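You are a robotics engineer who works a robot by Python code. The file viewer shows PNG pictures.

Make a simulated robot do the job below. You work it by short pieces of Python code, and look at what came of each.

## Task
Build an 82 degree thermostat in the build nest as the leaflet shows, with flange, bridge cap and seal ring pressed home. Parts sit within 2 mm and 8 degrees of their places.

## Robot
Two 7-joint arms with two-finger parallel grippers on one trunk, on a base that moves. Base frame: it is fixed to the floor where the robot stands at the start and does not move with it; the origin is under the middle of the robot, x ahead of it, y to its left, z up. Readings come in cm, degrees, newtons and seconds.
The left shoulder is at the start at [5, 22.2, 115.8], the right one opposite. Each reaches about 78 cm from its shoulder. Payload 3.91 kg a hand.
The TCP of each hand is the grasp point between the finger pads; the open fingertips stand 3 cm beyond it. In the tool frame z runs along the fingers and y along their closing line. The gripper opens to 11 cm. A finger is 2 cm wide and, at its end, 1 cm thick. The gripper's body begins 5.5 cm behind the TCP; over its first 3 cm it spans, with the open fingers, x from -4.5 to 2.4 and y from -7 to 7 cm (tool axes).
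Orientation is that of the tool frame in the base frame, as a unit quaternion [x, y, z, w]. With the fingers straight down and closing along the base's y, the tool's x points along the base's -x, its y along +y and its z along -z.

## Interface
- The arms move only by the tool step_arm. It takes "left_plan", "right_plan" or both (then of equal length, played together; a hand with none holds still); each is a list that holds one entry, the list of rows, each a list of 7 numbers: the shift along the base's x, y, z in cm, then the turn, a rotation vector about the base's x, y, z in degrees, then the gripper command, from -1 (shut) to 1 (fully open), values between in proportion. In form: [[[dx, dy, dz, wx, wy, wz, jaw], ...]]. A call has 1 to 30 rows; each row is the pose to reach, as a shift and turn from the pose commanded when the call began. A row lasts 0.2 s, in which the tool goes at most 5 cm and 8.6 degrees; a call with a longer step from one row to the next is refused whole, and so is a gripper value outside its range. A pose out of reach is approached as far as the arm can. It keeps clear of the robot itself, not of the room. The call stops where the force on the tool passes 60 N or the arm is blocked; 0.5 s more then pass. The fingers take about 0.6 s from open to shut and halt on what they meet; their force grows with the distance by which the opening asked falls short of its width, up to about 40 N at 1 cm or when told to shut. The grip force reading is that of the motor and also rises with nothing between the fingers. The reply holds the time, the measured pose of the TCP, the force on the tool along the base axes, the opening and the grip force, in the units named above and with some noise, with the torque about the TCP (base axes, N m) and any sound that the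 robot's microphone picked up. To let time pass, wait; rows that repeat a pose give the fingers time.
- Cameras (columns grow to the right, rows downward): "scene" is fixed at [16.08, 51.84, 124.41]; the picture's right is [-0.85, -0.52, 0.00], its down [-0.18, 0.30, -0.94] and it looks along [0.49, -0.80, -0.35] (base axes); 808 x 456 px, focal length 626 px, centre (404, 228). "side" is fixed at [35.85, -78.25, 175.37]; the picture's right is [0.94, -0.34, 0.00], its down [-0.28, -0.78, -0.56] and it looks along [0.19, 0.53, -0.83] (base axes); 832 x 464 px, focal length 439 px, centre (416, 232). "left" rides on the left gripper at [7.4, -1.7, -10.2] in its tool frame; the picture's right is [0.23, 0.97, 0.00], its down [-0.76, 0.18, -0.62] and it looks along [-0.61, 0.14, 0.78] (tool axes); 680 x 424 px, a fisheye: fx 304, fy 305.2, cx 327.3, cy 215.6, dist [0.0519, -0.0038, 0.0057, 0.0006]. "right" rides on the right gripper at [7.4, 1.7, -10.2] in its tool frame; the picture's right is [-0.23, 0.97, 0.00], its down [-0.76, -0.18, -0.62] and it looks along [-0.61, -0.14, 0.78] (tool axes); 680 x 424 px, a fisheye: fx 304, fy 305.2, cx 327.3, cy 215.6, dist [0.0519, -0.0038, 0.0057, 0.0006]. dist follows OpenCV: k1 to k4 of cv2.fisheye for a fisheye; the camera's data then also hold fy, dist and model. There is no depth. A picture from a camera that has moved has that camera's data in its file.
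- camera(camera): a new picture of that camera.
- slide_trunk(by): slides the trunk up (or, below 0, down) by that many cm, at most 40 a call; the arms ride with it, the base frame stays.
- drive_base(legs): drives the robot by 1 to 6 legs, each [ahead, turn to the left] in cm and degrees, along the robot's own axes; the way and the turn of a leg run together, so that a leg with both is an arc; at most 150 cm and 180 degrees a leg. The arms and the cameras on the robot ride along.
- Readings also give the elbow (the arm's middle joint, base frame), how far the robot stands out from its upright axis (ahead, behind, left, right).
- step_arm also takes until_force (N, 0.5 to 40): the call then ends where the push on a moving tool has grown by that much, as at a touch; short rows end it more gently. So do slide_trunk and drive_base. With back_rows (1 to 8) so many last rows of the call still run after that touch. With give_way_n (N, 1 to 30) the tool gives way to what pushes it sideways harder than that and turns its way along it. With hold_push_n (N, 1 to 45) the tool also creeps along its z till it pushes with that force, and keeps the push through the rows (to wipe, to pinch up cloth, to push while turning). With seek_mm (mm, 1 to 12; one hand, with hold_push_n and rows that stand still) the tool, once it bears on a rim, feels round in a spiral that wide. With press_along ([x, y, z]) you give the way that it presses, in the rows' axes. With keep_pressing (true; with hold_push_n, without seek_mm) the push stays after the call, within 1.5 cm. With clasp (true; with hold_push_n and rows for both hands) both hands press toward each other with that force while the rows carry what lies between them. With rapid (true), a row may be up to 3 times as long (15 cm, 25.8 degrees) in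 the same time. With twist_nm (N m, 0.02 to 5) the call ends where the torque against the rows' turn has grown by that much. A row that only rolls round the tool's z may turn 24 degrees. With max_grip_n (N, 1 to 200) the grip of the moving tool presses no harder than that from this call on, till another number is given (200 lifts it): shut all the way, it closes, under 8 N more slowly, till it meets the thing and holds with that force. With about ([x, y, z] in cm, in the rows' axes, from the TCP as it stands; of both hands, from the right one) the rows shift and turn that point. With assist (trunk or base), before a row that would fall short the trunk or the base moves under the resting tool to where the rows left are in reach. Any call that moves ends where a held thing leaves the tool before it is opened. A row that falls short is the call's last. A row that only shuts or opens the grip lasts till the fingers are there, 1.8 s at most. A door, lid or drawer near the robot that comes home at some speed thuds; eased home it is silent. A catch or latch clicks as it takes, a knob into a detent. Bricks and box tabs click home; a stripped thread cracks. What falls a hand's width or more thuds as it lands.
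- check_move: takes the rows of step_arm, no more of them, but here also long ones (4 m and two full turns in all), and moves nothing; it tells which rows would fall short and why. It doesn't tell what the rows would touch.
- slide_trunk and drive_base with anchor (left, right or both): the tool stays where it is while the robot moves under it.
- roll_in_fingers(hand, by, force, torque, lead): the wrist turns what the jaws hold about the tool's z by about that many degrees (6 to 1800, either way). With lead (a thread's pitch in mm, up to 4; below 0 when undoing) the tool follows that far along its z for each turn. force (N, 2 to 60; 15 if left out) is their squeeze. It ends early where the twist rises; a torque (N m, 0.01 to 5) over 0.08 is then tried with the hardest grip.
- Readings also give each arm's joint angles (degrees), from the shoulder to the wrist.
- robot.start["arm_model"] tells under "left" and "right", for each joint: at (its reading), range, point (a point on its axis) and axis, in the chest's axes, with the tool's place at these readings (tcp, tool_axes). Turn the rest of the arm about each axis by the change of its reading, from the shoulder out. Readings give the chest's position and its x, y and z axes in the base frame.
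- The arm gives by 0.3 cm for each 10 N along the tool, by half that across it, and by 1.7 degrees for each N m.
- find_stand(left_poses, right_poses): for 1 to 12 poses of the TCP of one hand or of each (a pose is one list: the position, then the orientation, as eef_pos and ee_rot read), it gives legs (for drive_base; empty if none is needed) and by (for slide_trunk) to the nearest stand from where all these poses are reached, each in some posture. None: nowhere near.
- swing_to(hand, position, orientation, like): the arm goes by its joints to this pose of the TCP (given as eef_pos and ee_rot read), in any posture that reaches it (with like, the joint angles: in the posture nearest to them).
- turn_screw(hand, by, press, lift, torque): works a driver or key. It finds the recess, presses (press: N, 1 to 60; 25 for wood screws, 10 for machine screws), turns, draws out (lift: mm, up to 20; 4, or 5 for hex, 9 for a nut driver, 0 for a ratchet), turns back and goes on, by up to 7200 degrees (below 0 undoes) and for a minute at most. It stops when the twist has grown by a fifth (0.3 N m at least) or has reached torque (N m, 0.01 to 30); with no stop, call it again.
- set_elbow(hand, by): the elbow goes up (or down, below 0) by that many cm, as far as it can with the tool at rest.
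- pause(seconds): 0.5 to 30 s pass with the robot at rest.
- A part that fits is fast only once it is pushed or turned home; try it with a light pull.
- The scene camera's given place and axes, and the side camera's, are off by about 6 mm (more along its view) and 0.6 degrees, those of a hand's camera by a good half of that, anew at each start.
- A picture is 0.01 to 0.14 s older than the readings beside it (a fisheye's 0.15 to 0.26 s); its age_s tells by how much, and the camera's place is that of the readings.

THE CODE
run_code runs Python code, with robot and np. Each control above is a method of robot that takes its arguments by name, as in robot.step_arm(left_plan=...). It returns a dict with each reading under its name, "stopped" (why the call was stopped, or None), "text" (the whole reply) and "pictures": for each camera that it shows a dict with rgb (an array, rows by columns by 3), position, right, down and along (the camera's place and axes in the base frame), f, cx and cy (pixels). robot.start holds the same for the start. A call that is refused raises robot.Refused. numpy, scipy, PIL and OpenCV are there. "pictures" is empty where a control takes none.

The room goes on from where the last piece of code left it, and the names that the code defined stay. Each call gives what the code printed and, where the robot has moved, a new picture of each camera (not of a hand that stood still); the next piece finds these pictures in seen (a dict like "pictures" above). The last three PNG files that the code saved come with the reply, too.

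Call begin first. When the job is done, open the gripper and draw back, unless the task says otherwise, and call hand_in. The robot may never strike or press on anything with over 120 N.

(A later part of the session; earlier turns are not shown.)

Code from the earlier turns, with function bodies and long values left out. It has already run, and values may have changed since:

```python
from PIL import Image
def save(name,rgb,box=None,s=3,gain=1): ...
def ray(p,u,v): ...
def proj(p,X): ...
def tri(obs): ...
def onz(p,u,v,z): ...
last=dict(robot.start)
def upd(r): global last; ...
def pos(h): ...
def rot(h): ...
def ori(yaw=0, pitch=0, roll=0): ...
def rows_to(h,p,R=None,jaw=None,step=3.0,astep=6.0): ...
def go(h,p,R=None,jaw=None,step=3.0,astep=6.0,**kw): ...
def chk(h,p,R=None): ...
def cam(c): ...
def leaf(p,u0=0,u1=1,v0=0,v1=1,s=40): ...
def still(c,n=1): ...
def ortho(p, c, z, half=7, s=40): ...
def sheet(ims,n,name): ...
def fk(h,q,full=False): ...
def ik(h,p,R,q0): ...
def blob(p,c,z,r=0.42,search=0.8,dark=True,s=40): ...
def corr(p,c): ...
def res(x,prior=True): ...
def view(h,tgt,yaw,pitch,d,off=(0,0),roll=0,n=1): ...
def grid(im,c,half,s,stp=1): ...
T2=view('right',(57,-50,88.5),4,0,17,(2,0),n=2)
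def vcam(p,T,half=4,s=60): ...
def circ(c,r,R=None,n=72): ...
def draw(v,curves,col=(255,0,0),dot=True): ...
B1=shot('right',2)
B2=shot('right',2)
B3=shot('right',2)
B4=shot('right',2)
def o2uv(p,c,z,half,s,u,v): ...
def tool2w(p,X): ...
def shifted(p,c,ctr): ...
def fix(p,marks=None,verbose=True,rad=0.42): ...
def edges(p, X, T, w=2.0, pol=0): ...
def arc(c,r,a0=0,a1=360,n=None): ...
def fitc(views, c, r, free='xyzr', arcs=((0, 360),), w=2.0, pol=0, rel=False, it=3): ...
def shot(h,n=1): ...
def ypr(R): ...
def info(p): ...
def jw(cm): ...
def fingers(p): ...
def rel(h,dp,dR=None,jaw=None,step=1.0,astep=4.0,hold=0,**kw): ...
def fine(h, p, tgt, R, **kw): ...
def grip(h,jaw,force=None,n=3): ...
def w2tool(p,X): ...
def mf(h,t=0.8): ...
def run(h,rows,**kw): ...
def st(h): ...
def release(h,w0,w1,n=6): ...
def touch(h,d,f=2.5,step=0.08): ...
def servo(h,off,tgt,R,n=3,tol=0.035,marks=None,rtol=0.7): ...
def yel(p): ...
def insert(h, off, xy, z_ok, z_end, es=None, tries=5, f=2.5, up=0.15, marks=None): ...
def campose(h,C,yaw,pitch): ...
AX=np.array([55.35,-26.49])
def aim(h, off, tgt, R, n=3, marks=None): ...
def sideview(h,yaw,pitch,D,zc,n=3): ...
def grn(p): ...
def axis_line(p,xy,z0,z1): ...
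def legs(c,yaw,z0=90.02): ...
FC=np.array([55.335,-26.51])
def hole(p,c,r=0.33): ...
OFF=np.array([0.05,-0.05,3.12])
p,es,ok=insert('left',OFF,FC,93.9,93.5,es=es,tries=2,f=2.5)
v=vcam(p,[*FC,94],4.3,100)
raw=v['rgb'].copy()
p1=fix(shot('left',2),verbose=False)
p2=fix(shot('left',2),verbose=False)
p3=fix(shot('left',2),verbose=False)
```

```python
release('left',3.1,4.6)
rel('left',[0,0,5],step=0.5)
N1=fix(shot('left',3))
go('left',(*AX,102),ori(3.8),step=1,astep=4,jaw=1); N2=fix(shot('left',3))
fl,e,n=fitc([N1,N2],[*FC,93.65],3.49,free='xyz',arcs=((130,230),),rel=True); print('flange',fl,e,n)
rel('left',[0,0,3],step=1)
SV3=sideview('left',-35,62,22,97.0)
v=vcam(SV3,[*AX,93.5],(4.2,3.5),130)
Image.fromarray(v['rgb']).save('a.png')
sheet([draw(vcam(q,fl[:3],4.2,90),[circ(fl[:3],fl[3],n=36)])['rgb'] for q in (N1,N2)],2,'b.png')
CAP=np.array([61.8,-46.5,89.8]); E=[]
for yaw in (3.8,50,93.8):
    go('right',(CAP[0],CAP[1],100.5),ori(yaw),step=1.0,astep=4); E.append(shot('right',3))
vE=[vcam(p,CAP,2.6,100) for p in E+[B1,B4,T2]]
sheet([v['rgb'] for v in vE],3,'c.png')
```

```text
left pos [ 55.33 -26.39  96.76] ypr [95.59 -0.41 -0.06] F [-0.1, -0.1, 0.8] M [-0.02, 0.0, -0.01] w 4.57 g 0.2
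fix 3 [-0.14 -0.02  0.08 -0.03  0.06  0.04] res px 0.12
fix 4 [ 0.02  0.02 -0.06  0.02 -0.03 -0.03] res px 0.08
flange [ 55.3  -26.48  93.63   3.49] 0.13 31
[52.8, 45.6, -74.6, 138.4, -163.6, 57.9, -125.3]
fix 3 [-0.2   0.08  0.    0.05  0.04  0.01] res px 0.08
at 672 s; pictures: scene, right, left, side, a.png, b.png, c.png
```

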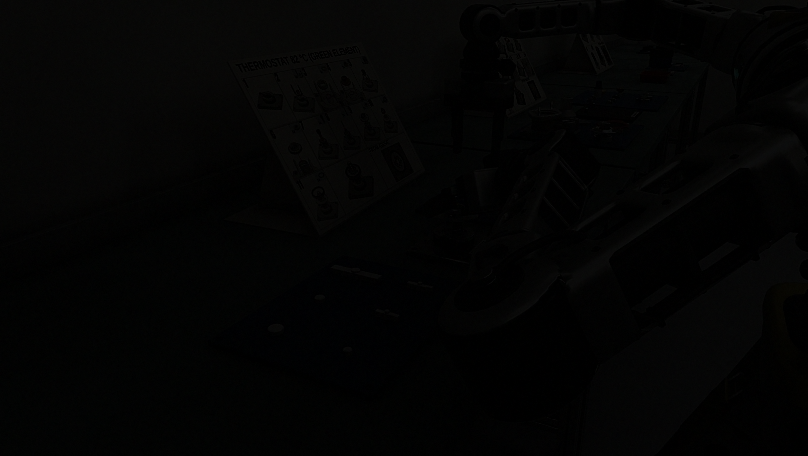

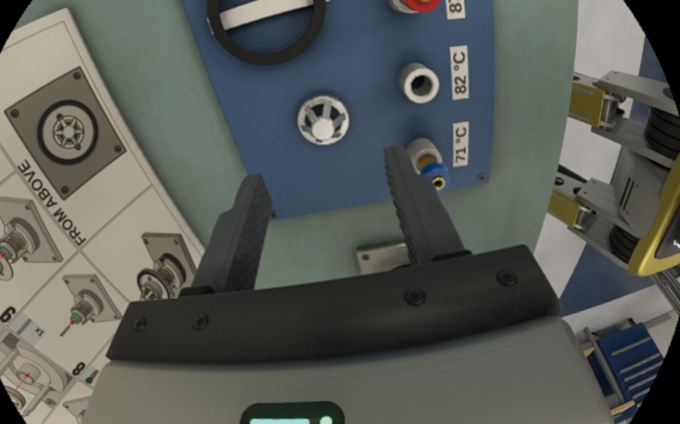

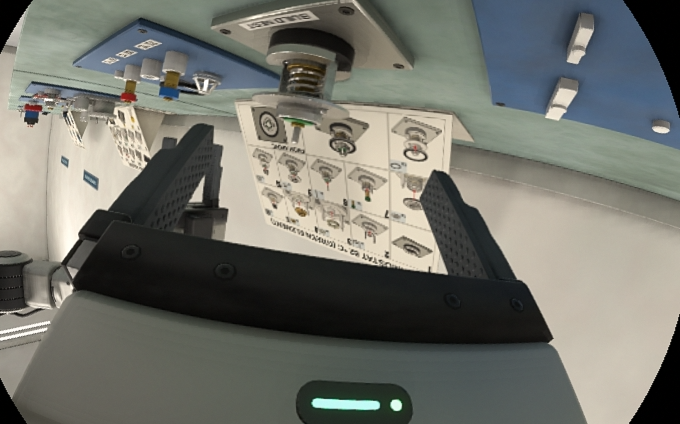

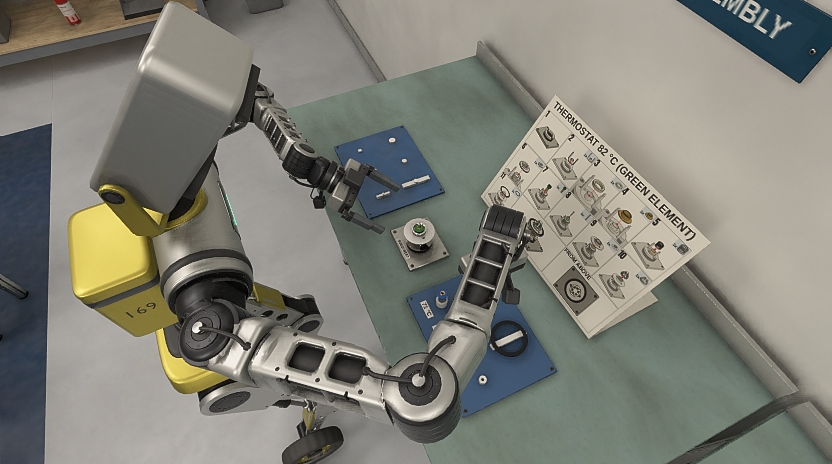

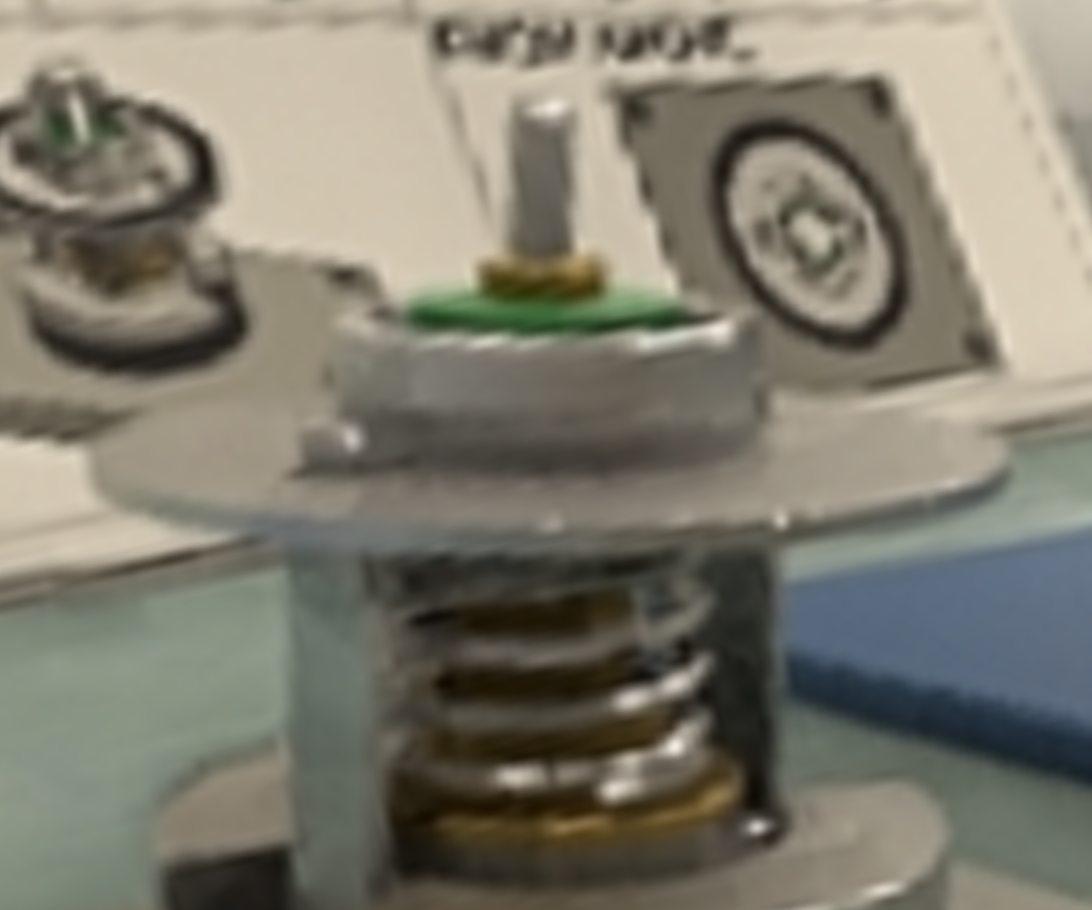

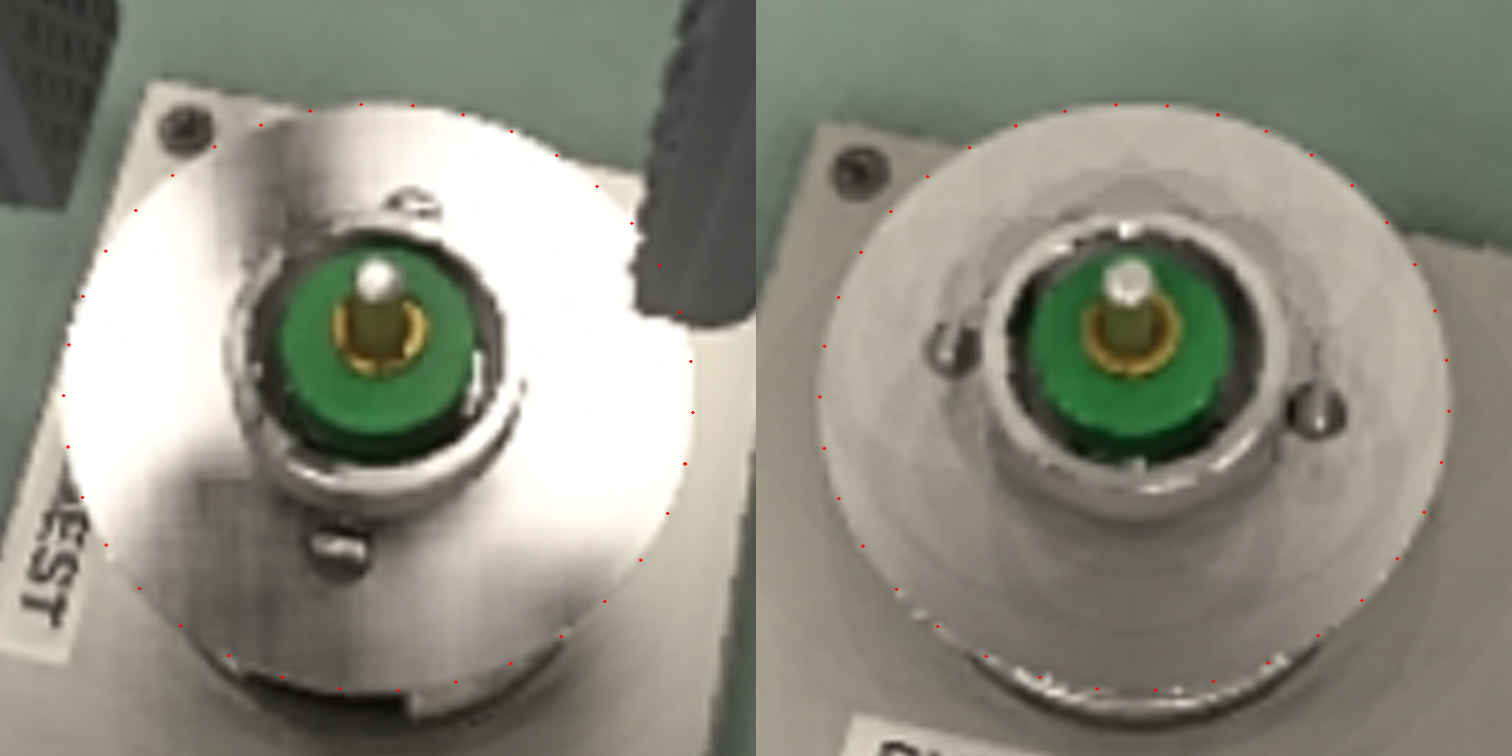

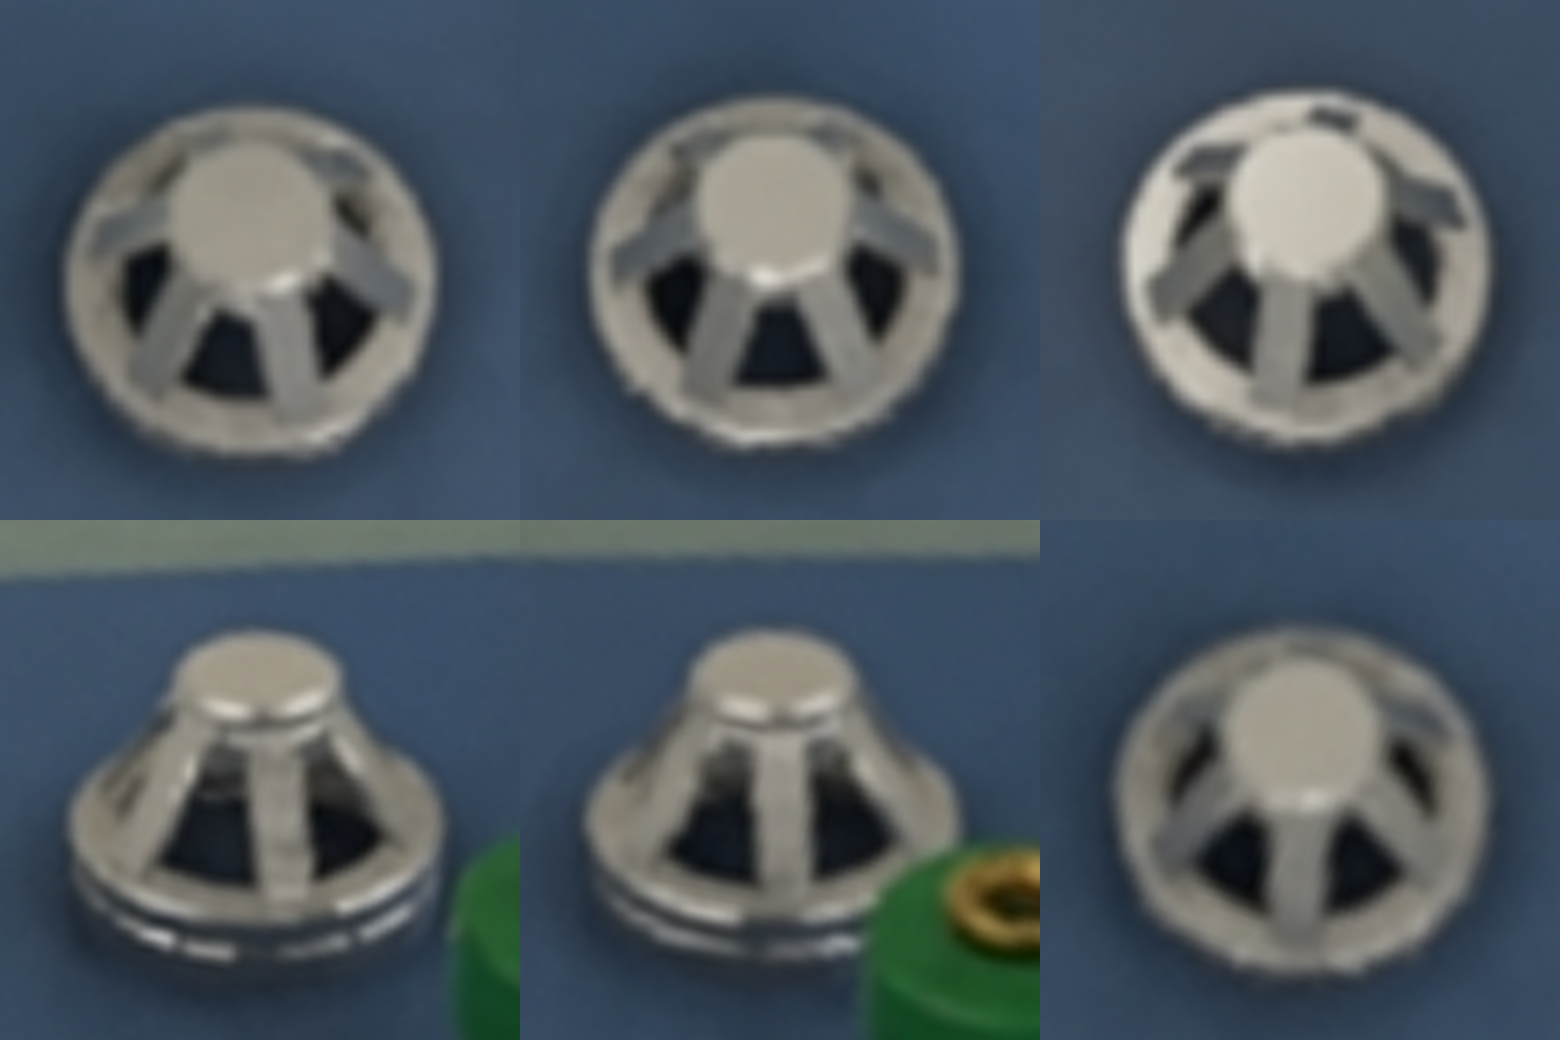

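```python
allE=E+[B1,B4,T2]
ct,e=tri([(vE[0],251,217),(vE[1],773-520,208),(vE[2],1308-1040,202),(vE[3],258,675-520),(vE[4],773-520,675-520),(vE[5],1302-1040,735-520)]); print('top',ct,e)
cr,e,n=fitc(allE,[*ct[:2],89.5],1.85,pol=-1,arcs=((70,130),(230,290)),rel=True,w=2.5); print('ring',cr,e,n)
def spokes(c,zr,zt,yaw):
    out=[]
    for k in range(6):
        a=np.radians(yaw+60*k); u=np.array([np.cos(a),np.sin(a),0])
        out.append(np.array([[*c,zr]+u*1.6,[*c,zt-0.25]+u*0.78]))
    return out
ims=[]
for p in E:
    x,e,n=fitc([p],cr[:3],cr[3],free='xy',pol=-1,arcs=((60,300),),rel=True,w=2.5)
    ims.append(draw(draw(vcam(p,CAP,2.6,100),spokes(x[:2],cr[2],ct[2],3.8),dot=False),[circ(x[:3],x[3],n=36)])['rgb'])
sheet(ims,3,'a.png')
go('right',(cr[0],cr[1],100),ori(33.8),step=1,astep=4,jaw=jw(5.0)); G1=shot('right',2)
fine('right',G1,[cr[0],cr[1],94.8],ori(33.8),step=0.5,until_force=3); G2=shot('right',3); info(G2)
x3,e,n=fitc([G2],cr[:3],cr[3],free='xy',pol=-1,arcs=((50,130),(230,310)),rel=True,w=2.5); print(x3,w2tool(G2,x3[:3]))
v=vcam(G2,CAP,3.5,110); draw(v,fingers(G2),dot=False); Image.fromarray(draw(v,[circ(x3[:3],x3[3])])['rgb']).save('b.png')
```

```text
top [ 61.83 -46.44  90.99] [0.03, 0.04, 0.09, 0.04, 0.01, 0.1]
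ring [ 61.85 -46.42  89.4    1.87] 0.39 116
right tcp [ 61.79 -46.37  94.87] read [ 61.94 -46.5   94.82] ypr [33.66 -0.    0.13] w 4.96
[ 61.8  -46.3   89.4    1.87] [-0.04  0.04  5.47]
at 680 s; pictures: scene, right, side, a.png, b.png
```

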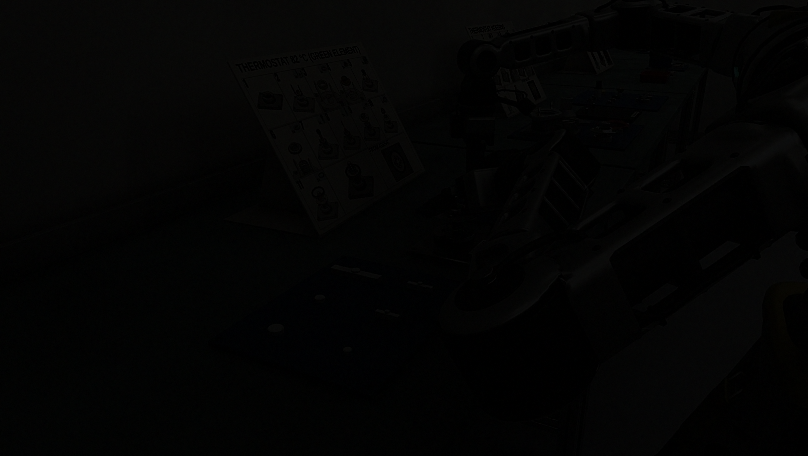

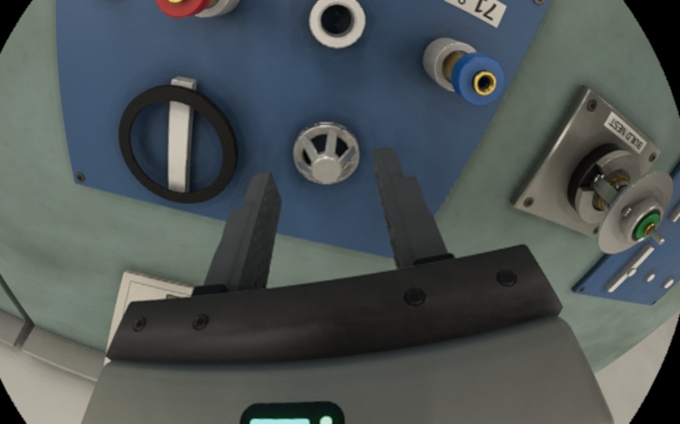

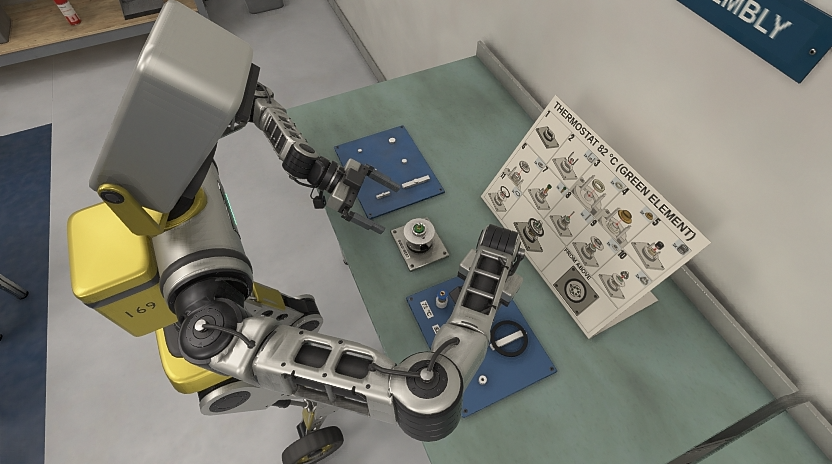

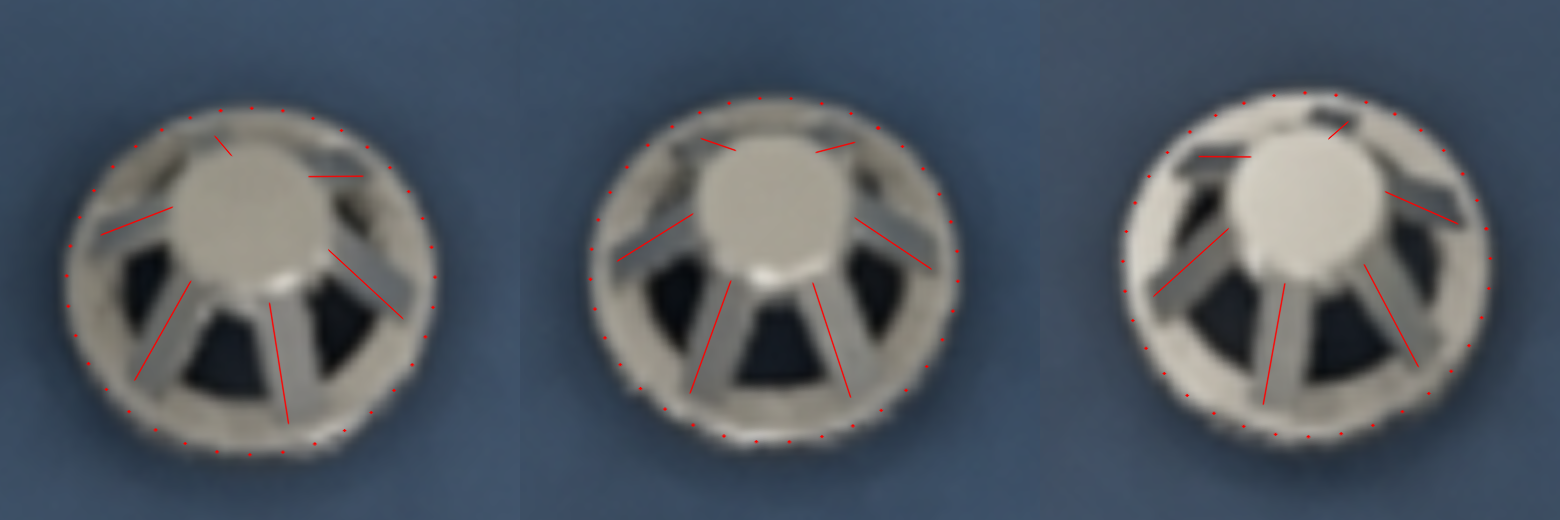

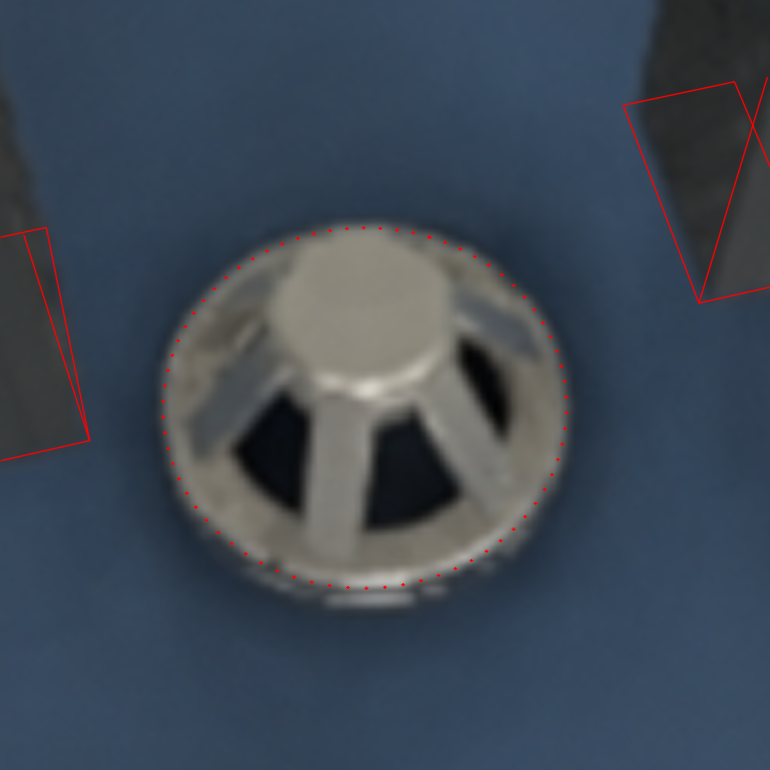

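```python
fine('right',G2,[x3[0],x3[1],92.4],ori(33.8),step=0.3,until_force=3)
touch('right',1.0)
rel('right',[0,0,0.06],hold=1)
G3=shot('right',3); info(G3)
grip('right',-1,25)
rel('right',[0,0,2.5],step=0.3,until_force=4); G4=shot('right',4); st('right')
ims=[]
for p in (G3,G4):
    zb=3.08
    x,e,n=fitc([p],tool2w(p,[0,0,zb-2.24]),0.78,free='xyr',pol=-1,arcs=((110,250),),rel=True,w=3); print('top',w2tool(p,x[:3]),x[3],e,n)
    x2,e,n=fitc([p],tool2w(p,[0,0,zb-0.68]),1.87,free='xy',pol=-1,arcs=((-45,45),(135,160),(200,225)),rel=True,w=2.5); print('ring',w2tool(p,x2[:3]),e,n)
    ims.append(draw(vcam(p,tool2w(p,[0,0,2.2]),3,120),[circ(x[:3],x[3],n=24),circ(x2[:3],x2[3],n=36)])['rgb'])
sheet(ims,2,'a.png')
```

```text
> stopped in row 10 (right hand): the force on the tool changed by as much as was asked; the commanded pose now lies on the row's line, as far along as the tool got
touch [ 61.83 -46.42  91.78] [-0.11  0.03  0.38]
right tcp [ 61.94 -46.47  91.85] read [ 61.86 -46.52  91.82] ypr [33.66 -0.07 -0.08] w 5.0
right pos [ 61.9  -46.47  91.93] ypr [33.61 -0.    0.  ] F [0.2, -0.1, -0.1] M [0.03, -0.02, 0.03] w 3.61 g 24.3
right pos [ 61.86 -46.41  94.32] ypr [33.61 -0.    0.  ] F [0.7, -0.3, 0.6] M [0.0, -0.02, -0.04] w 3.61 g 23.6
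top [-0.09  0.01  0.84] 0.7659506482865381 0.19 22
ring [-0.    0.05  2.4 ] 0.12 31
top [-0.04 -0.04  0.84] 0.7429526035826831 0.13 23
ring [ 0.05 -0.03  2.4 ] 0.22 29
at 690 s; pictures: scene, right, side, a.png
```

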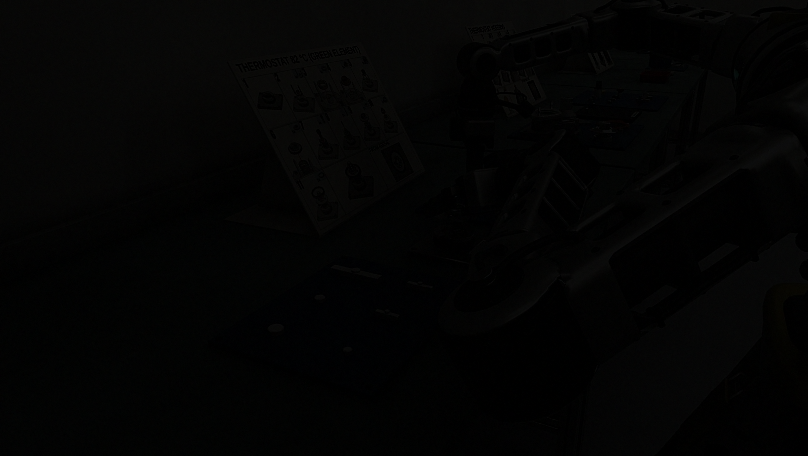

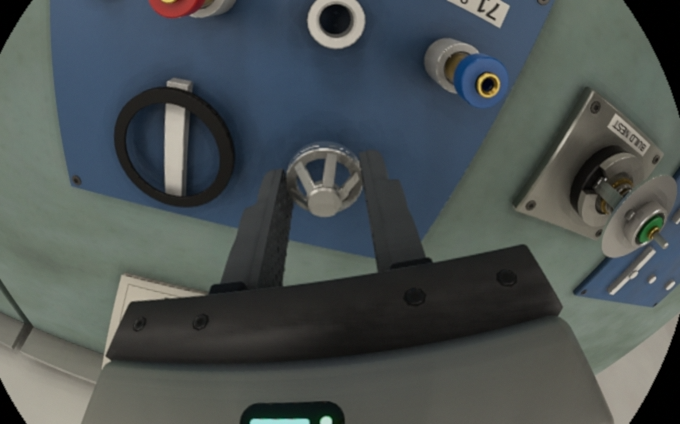

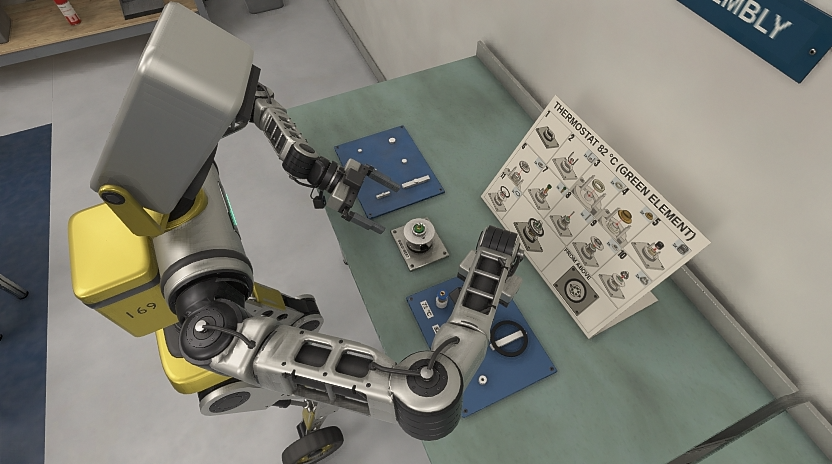

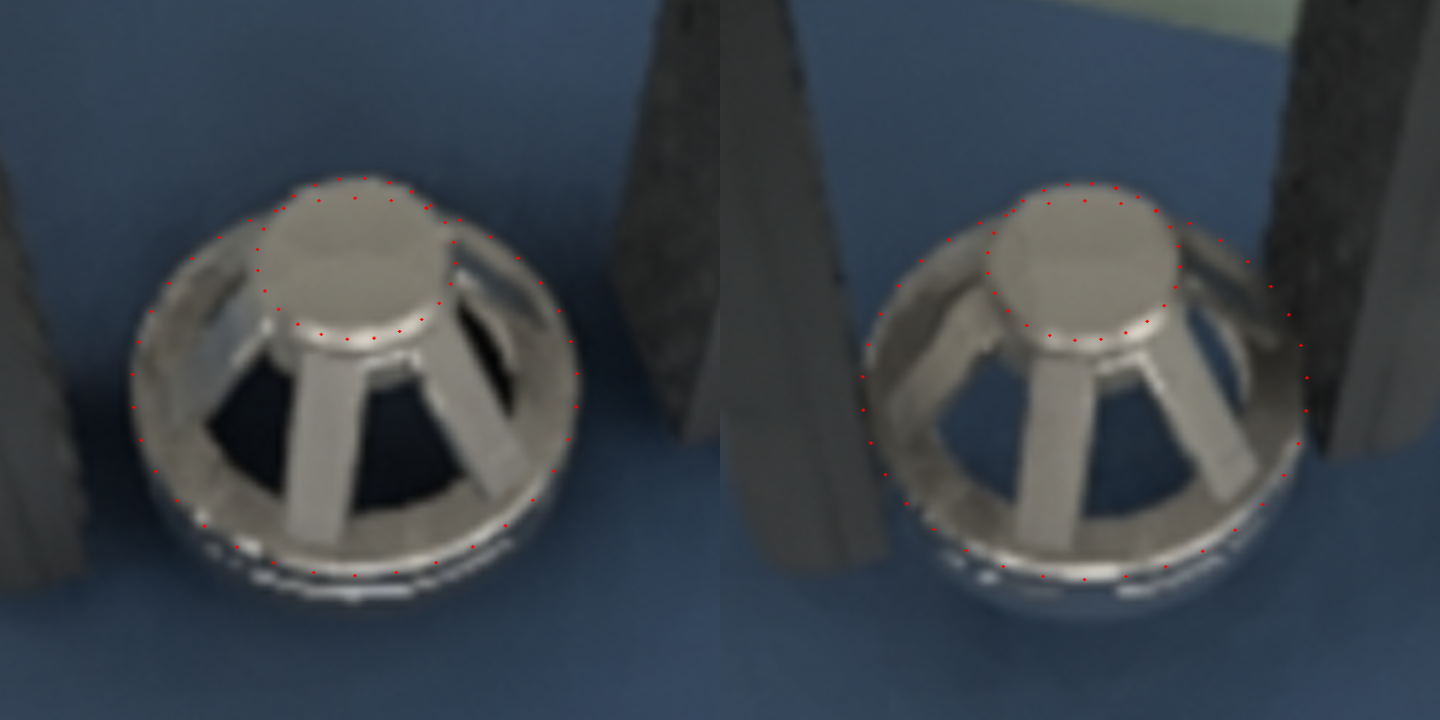

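```python
OFF=np.array([0.0,-0.035,3.08]); CX=np.array([55.31,-26.48]); RC=ori(62.3)
rel('right',[0,0,9],step=0.8)
go('right',(*CX,103.3),RC,step=1.0,astep=3)
go('right',(*CX,100.3),RC,step=0.5,until_force=3)
p,es=aim('right',OFF,[*CX,96.8],RC,3); p0=p
o0=fix(shot('left',3))
v=vcam(o0,[*CX,96],(3,3),130); draw(v,[axis_line(p,OFF,0,3.08)],dot=False); draw(v,[np.array([[*CX,93.5],[*CX,96.1]])],(0,255,255),dot=False); draw(v,[circ(tool2w(p,OFF),1.85)])
v2=vcam(p,[*CX,96],(3,3),130)
sheet([v['rgb'],v2['rgb']],2,'a.png')
```

```text
err [-0.09  0.07 -0.37] rot [-0.05  0.2  -0.13]
  err [ 0.07  0.02 -0.03] rot [-0.08  0.19 -0.12]
  err [-0.01 -0.03 -0.02] rot [-0.08  0.13 -0.17]
fix 3 [-0.19  0.08 -0.    0.05  0.05 -0.  ] res px 0.08
at 703 s; pictures: scene, right, side, a.png
```

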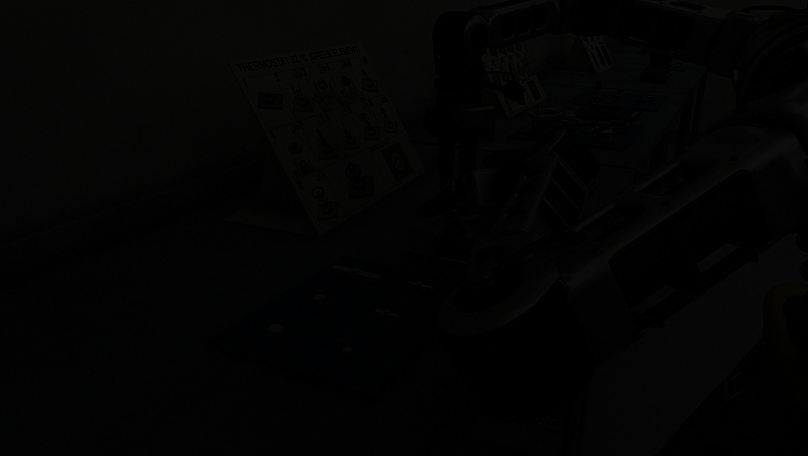

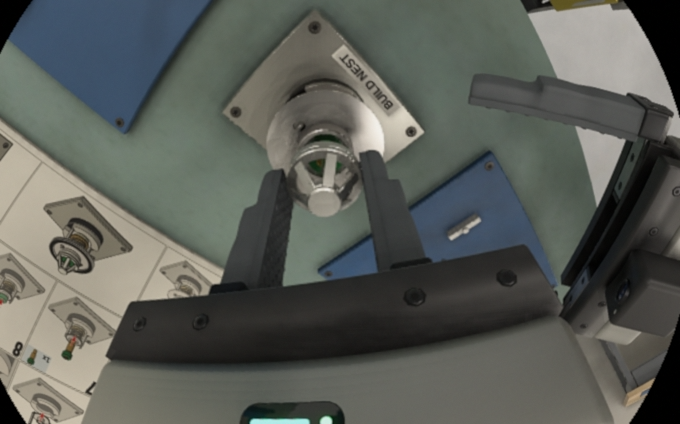

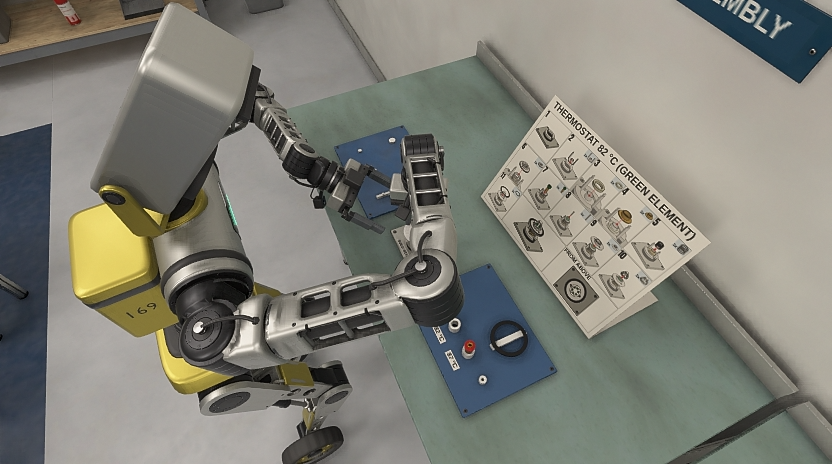

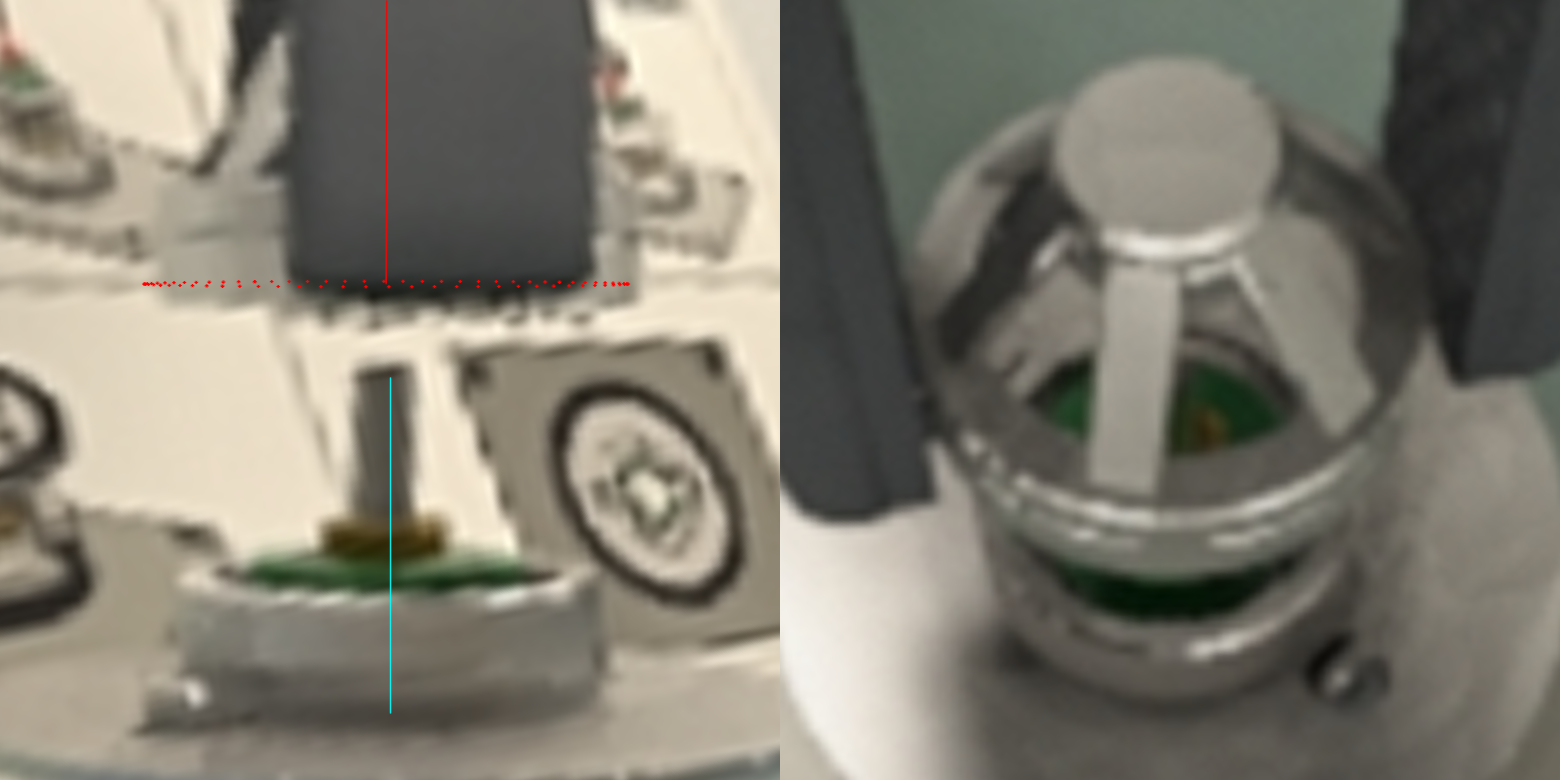

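```python
old=tool2w(p,OFF); OFF=np.array([0.08,-0.035,3.22]); CX=np.array([55.32,-26.47])
es=[e-(tool2w(p,OFF)-old)[:2]+np.array([0.01,0.01]) for e in es]; d=np.mean(es,0); print(d)
rel('right',[d[0],d[1],-1.6],step=0.12,until_force=2.5); es=[e-d for e in es]
p=fix(shot('right'),verbose=False); X=tool2w(p,OFF); print(X); es.append(CX-X[:2])
last['touched']=False
p,es,ok=insert('right',OFF,CX,94.25,94.0,es=es,tries=2,f=3.0)
o=fix(shot('left',3))
v=vcam(o,[*CX,95],(3,3),130); draw(v,[circ(tool2w(p,OFF),1.85,n=24)])
v2=vcam(p,[*CX,95],(3,3),130)
sheet([v['rgb'],v2['rgb']],2,'a.png')
```

```text
[0.04 0.07]
[ 55.34 -26.48  95.1 ]
 at [ 55.34 -26.47  95.12] err [-0.02  0.  ] F [-0.37, 0.1, -0.26]
  > stopped in row 19 (right hand): the force on the tool changed by as much as was asked; the commanded pose now lies on the row's line, as far along as the tool got
 at [ 55.28 -26.48  94.11] err [0.04 0.01] F [0.34, -0.36, 0.29]
fix 3 [-0.18  0.08 -0.01  0.04  0.04 -0.02] res px 0.07
at 713 s; pictures: scene, right, side, a.png
```

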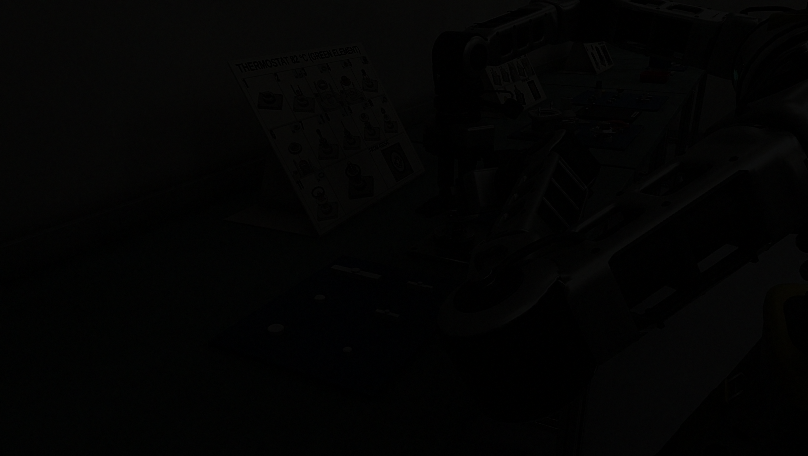

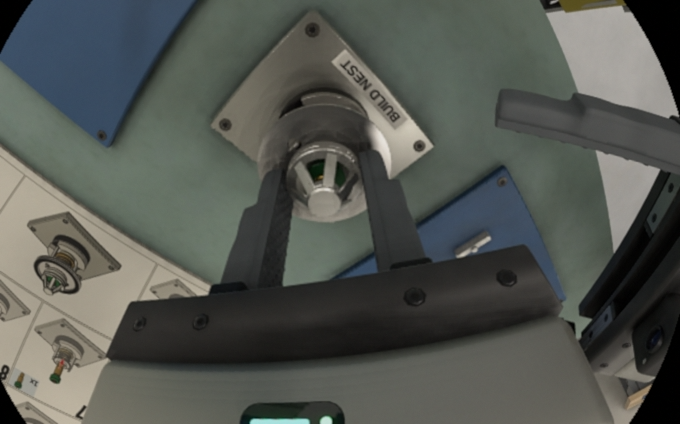

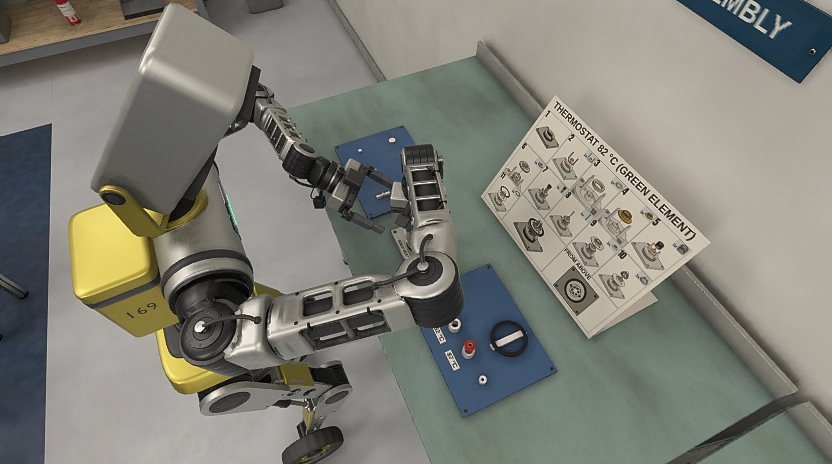

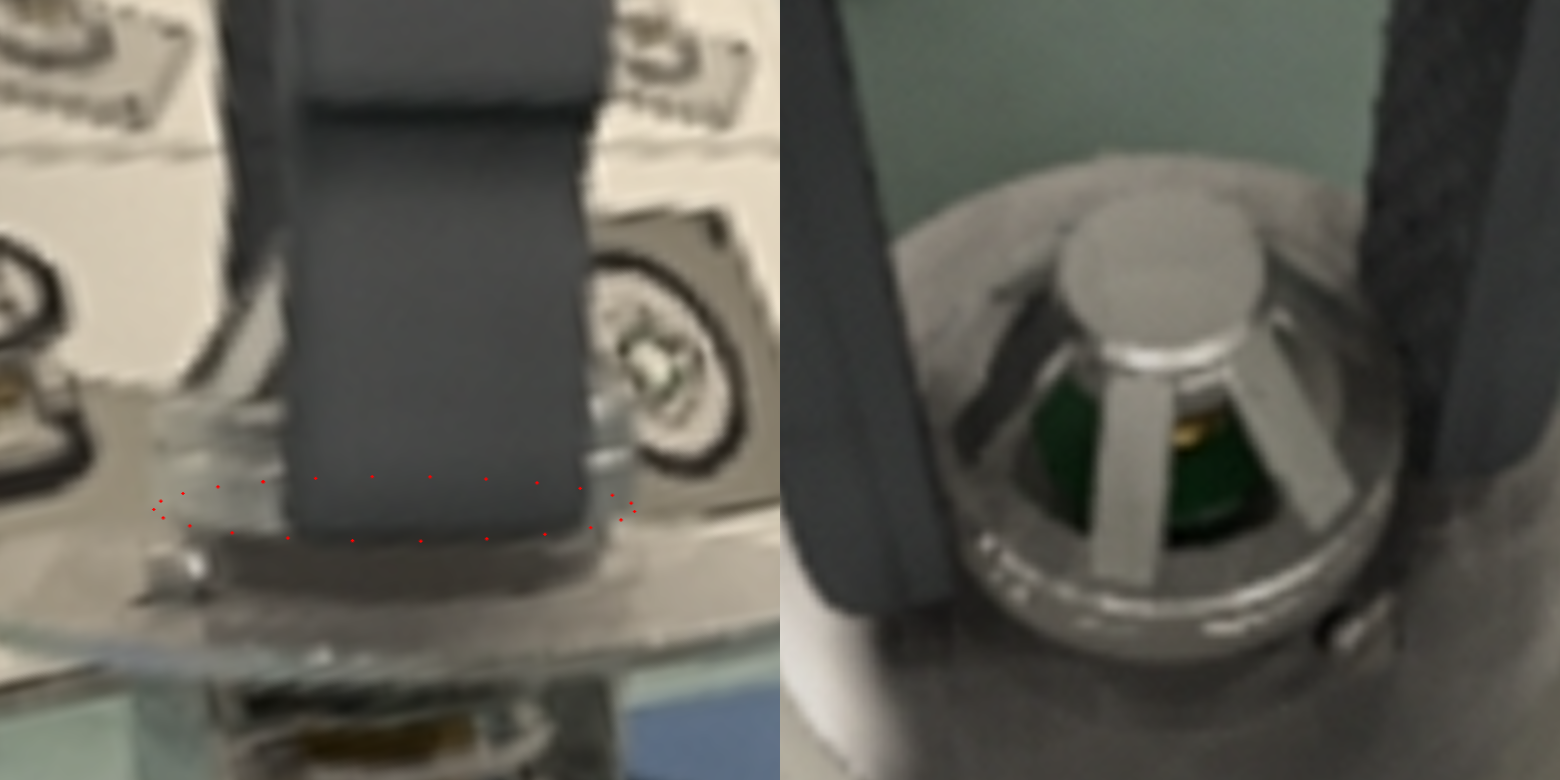

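```python
for f in (10,20):
    r=rel('right',[0,0,-1.0],step=0.05,until_force=f)
    p=fix(shot('right',2),verbose=False); print(f,tool2w(p,OFF),last['right_mean force'])
    if 'heard' in r['text']: break
o=fix(shot('left',3))
v=vcam(o,[*CX,95],(3,3),130); draw(v,[circ(tool2w(p,OFF),1.85,n=24)])
v2=vcam(p,[*CX,95],(3,3),130)
sheet([v['rgb'],v2['rgb']],2,'a.png')
```

```text
> heard: snap
  > stopped in row 12 (right hand): the force on the tool changed by as much as was asked; the commanded pose now lies on the row's line, as far along as the tool got
10 [ 55.29 -26.46  94.11] [0.64, -0.15, 0.3]
fix 3 [-0.18  0.09 -0.01  0.04  0.05 -0.01] res px 0.07
at 717 s; pictures: scene, side, a.png
```

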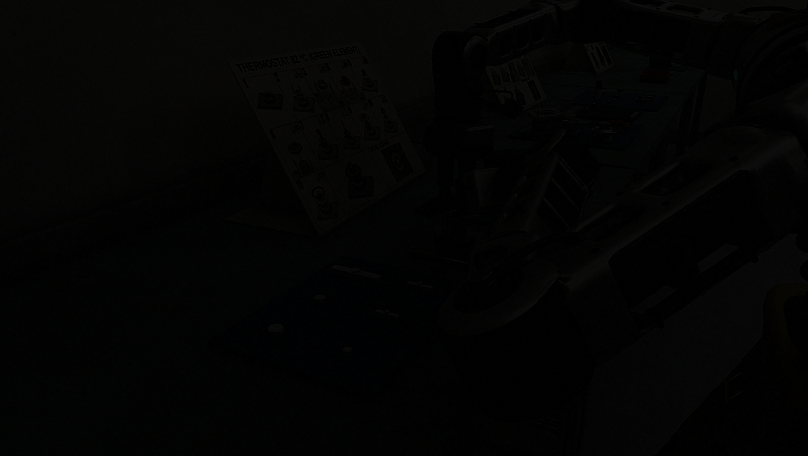

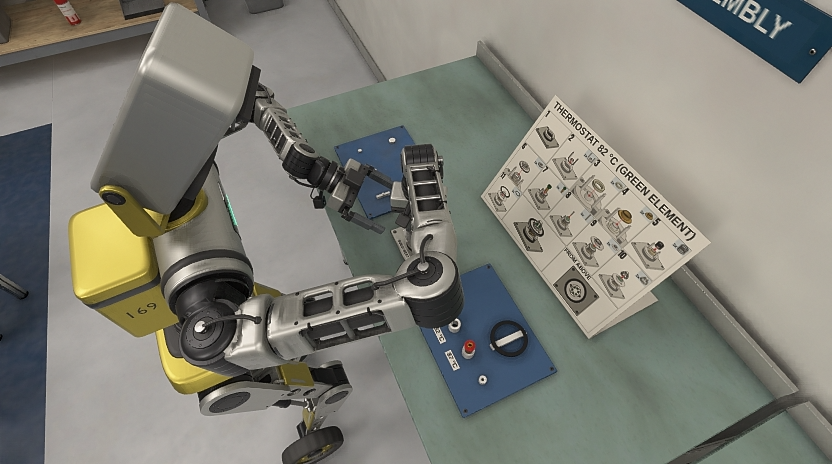

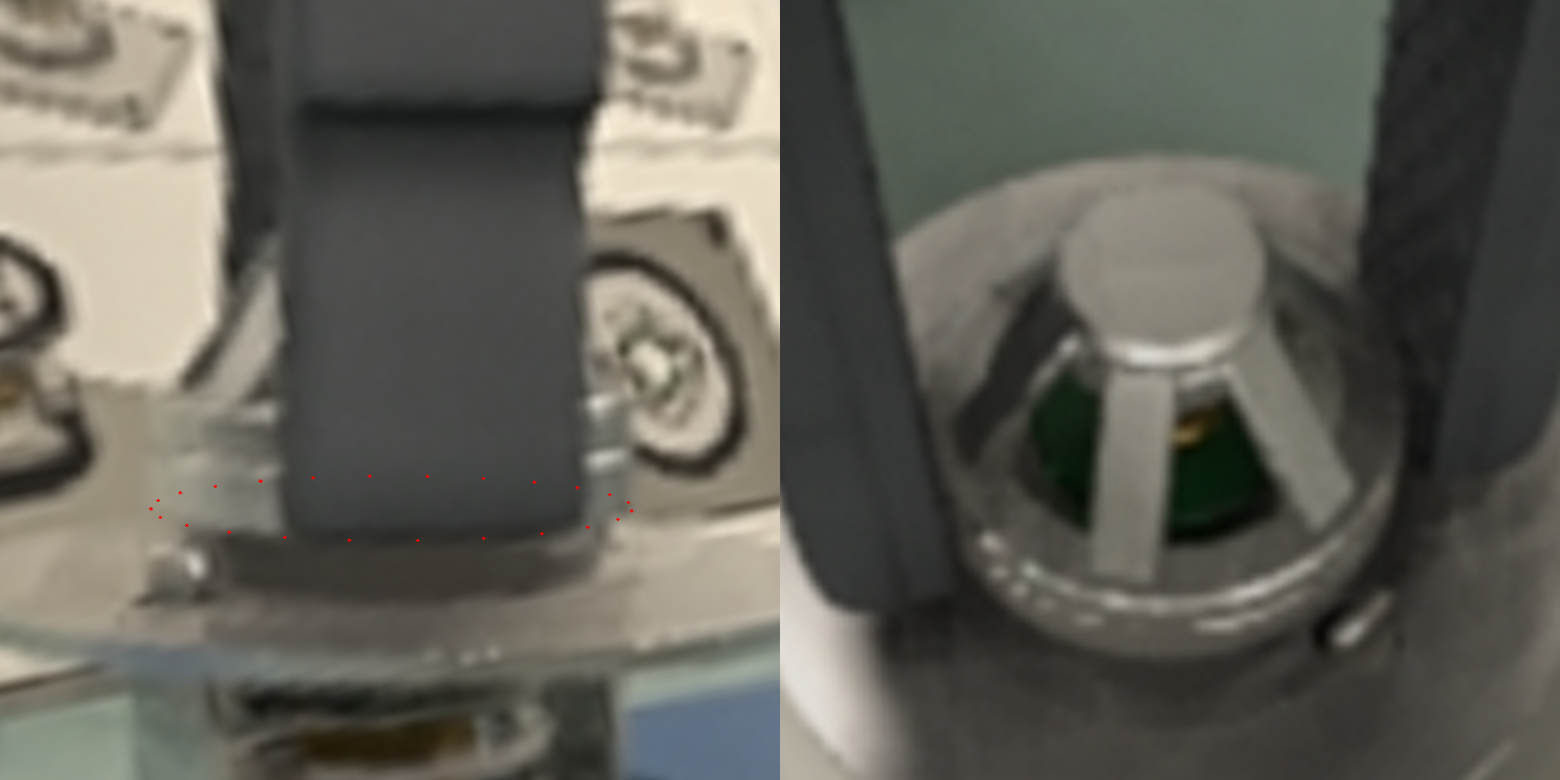

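```python
rel('right',[0,0,0.25],step=0.05,hold=1); print(mf('right'))
p2=fix(shot('right',2),verbose=False); print(tool2w(p2,OFF)); o2=fix(shot('left',3),verbose=False)
rel('right',[0,0,-0.8],step=0.05,until_force=8)
p3=fix(shot('right',2),verbose=False); print(tool2w(p3,OFF),last['right_mean force'])
release('right',3.55,5.0)
rel('right',[0,0,5.5],step=0.5)
o3=fix(shot('left',3)); N1=fix(shot('right',3))
sheet([vcam(q,[*CX,94.5],3.8,100)['rgb'] for q in (o,o2,o3,N1)],2,'a.png')
rel('right',[0,0,2],step=1)
SEAL=np.array([64.0,-55.2,89.8]); E=[]
for yaw in (50,3.8):
    go('right',(SEAL[0],SEAL[1],104 if not E else 99),ori(yaw),step=1.0,astep=4,jaw=jw(9.5))
    if not E: go('right',(SEAL[0],SEAL[1],99),ori(yaw),step=0.8)
    E.append(shot('right',3)); info(E[-1])
vE=[vcam(p,SEAL,4.8,75) for p in E+[B2,B3]]
sheet([v['rgb'] for v in vE],2,'b.png')
```

```text
[ 0.43  0.1  -2.63]
[ 55.35 -26.56  94.22]
  > stopped in row 14 (right hand): the force on the tool changed by as much as was asked; the commanded pose now lies on the row's line, as far along as the tool got
[ 55.33 -26.48  94.1 ] [-0.01, -0.11, 0.01]
right pos [ 55.48 -26.44  97.36] ypr [62.52  0.1  -0.06] F [-0.2, 0.1, 0.3] M [0.0, 0.0, -0.02] w 5.06 g 0.0
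fix 3 [-0.18  0.08 -0.01  0.03  0.04 -0.02] res px 0.06
fix 4 [ 0.06  0.02 -0.11 -0.05  0.01 -0.1 ] res px 0.26
right tcp [ 63.91 -55.16  99.08] read [ 64.12 -55.15  99.03] ypr [49.97 -0.19  0.39] w 9.49
right tcp [ 63.9  -55.33  99.05] read [ 63.93 -55.43  99.1 ] ypr [ 3.99 -0.25 -0.21] w 9.49
at 744 s; pictures: scene, right, side, a.png, b.png
```

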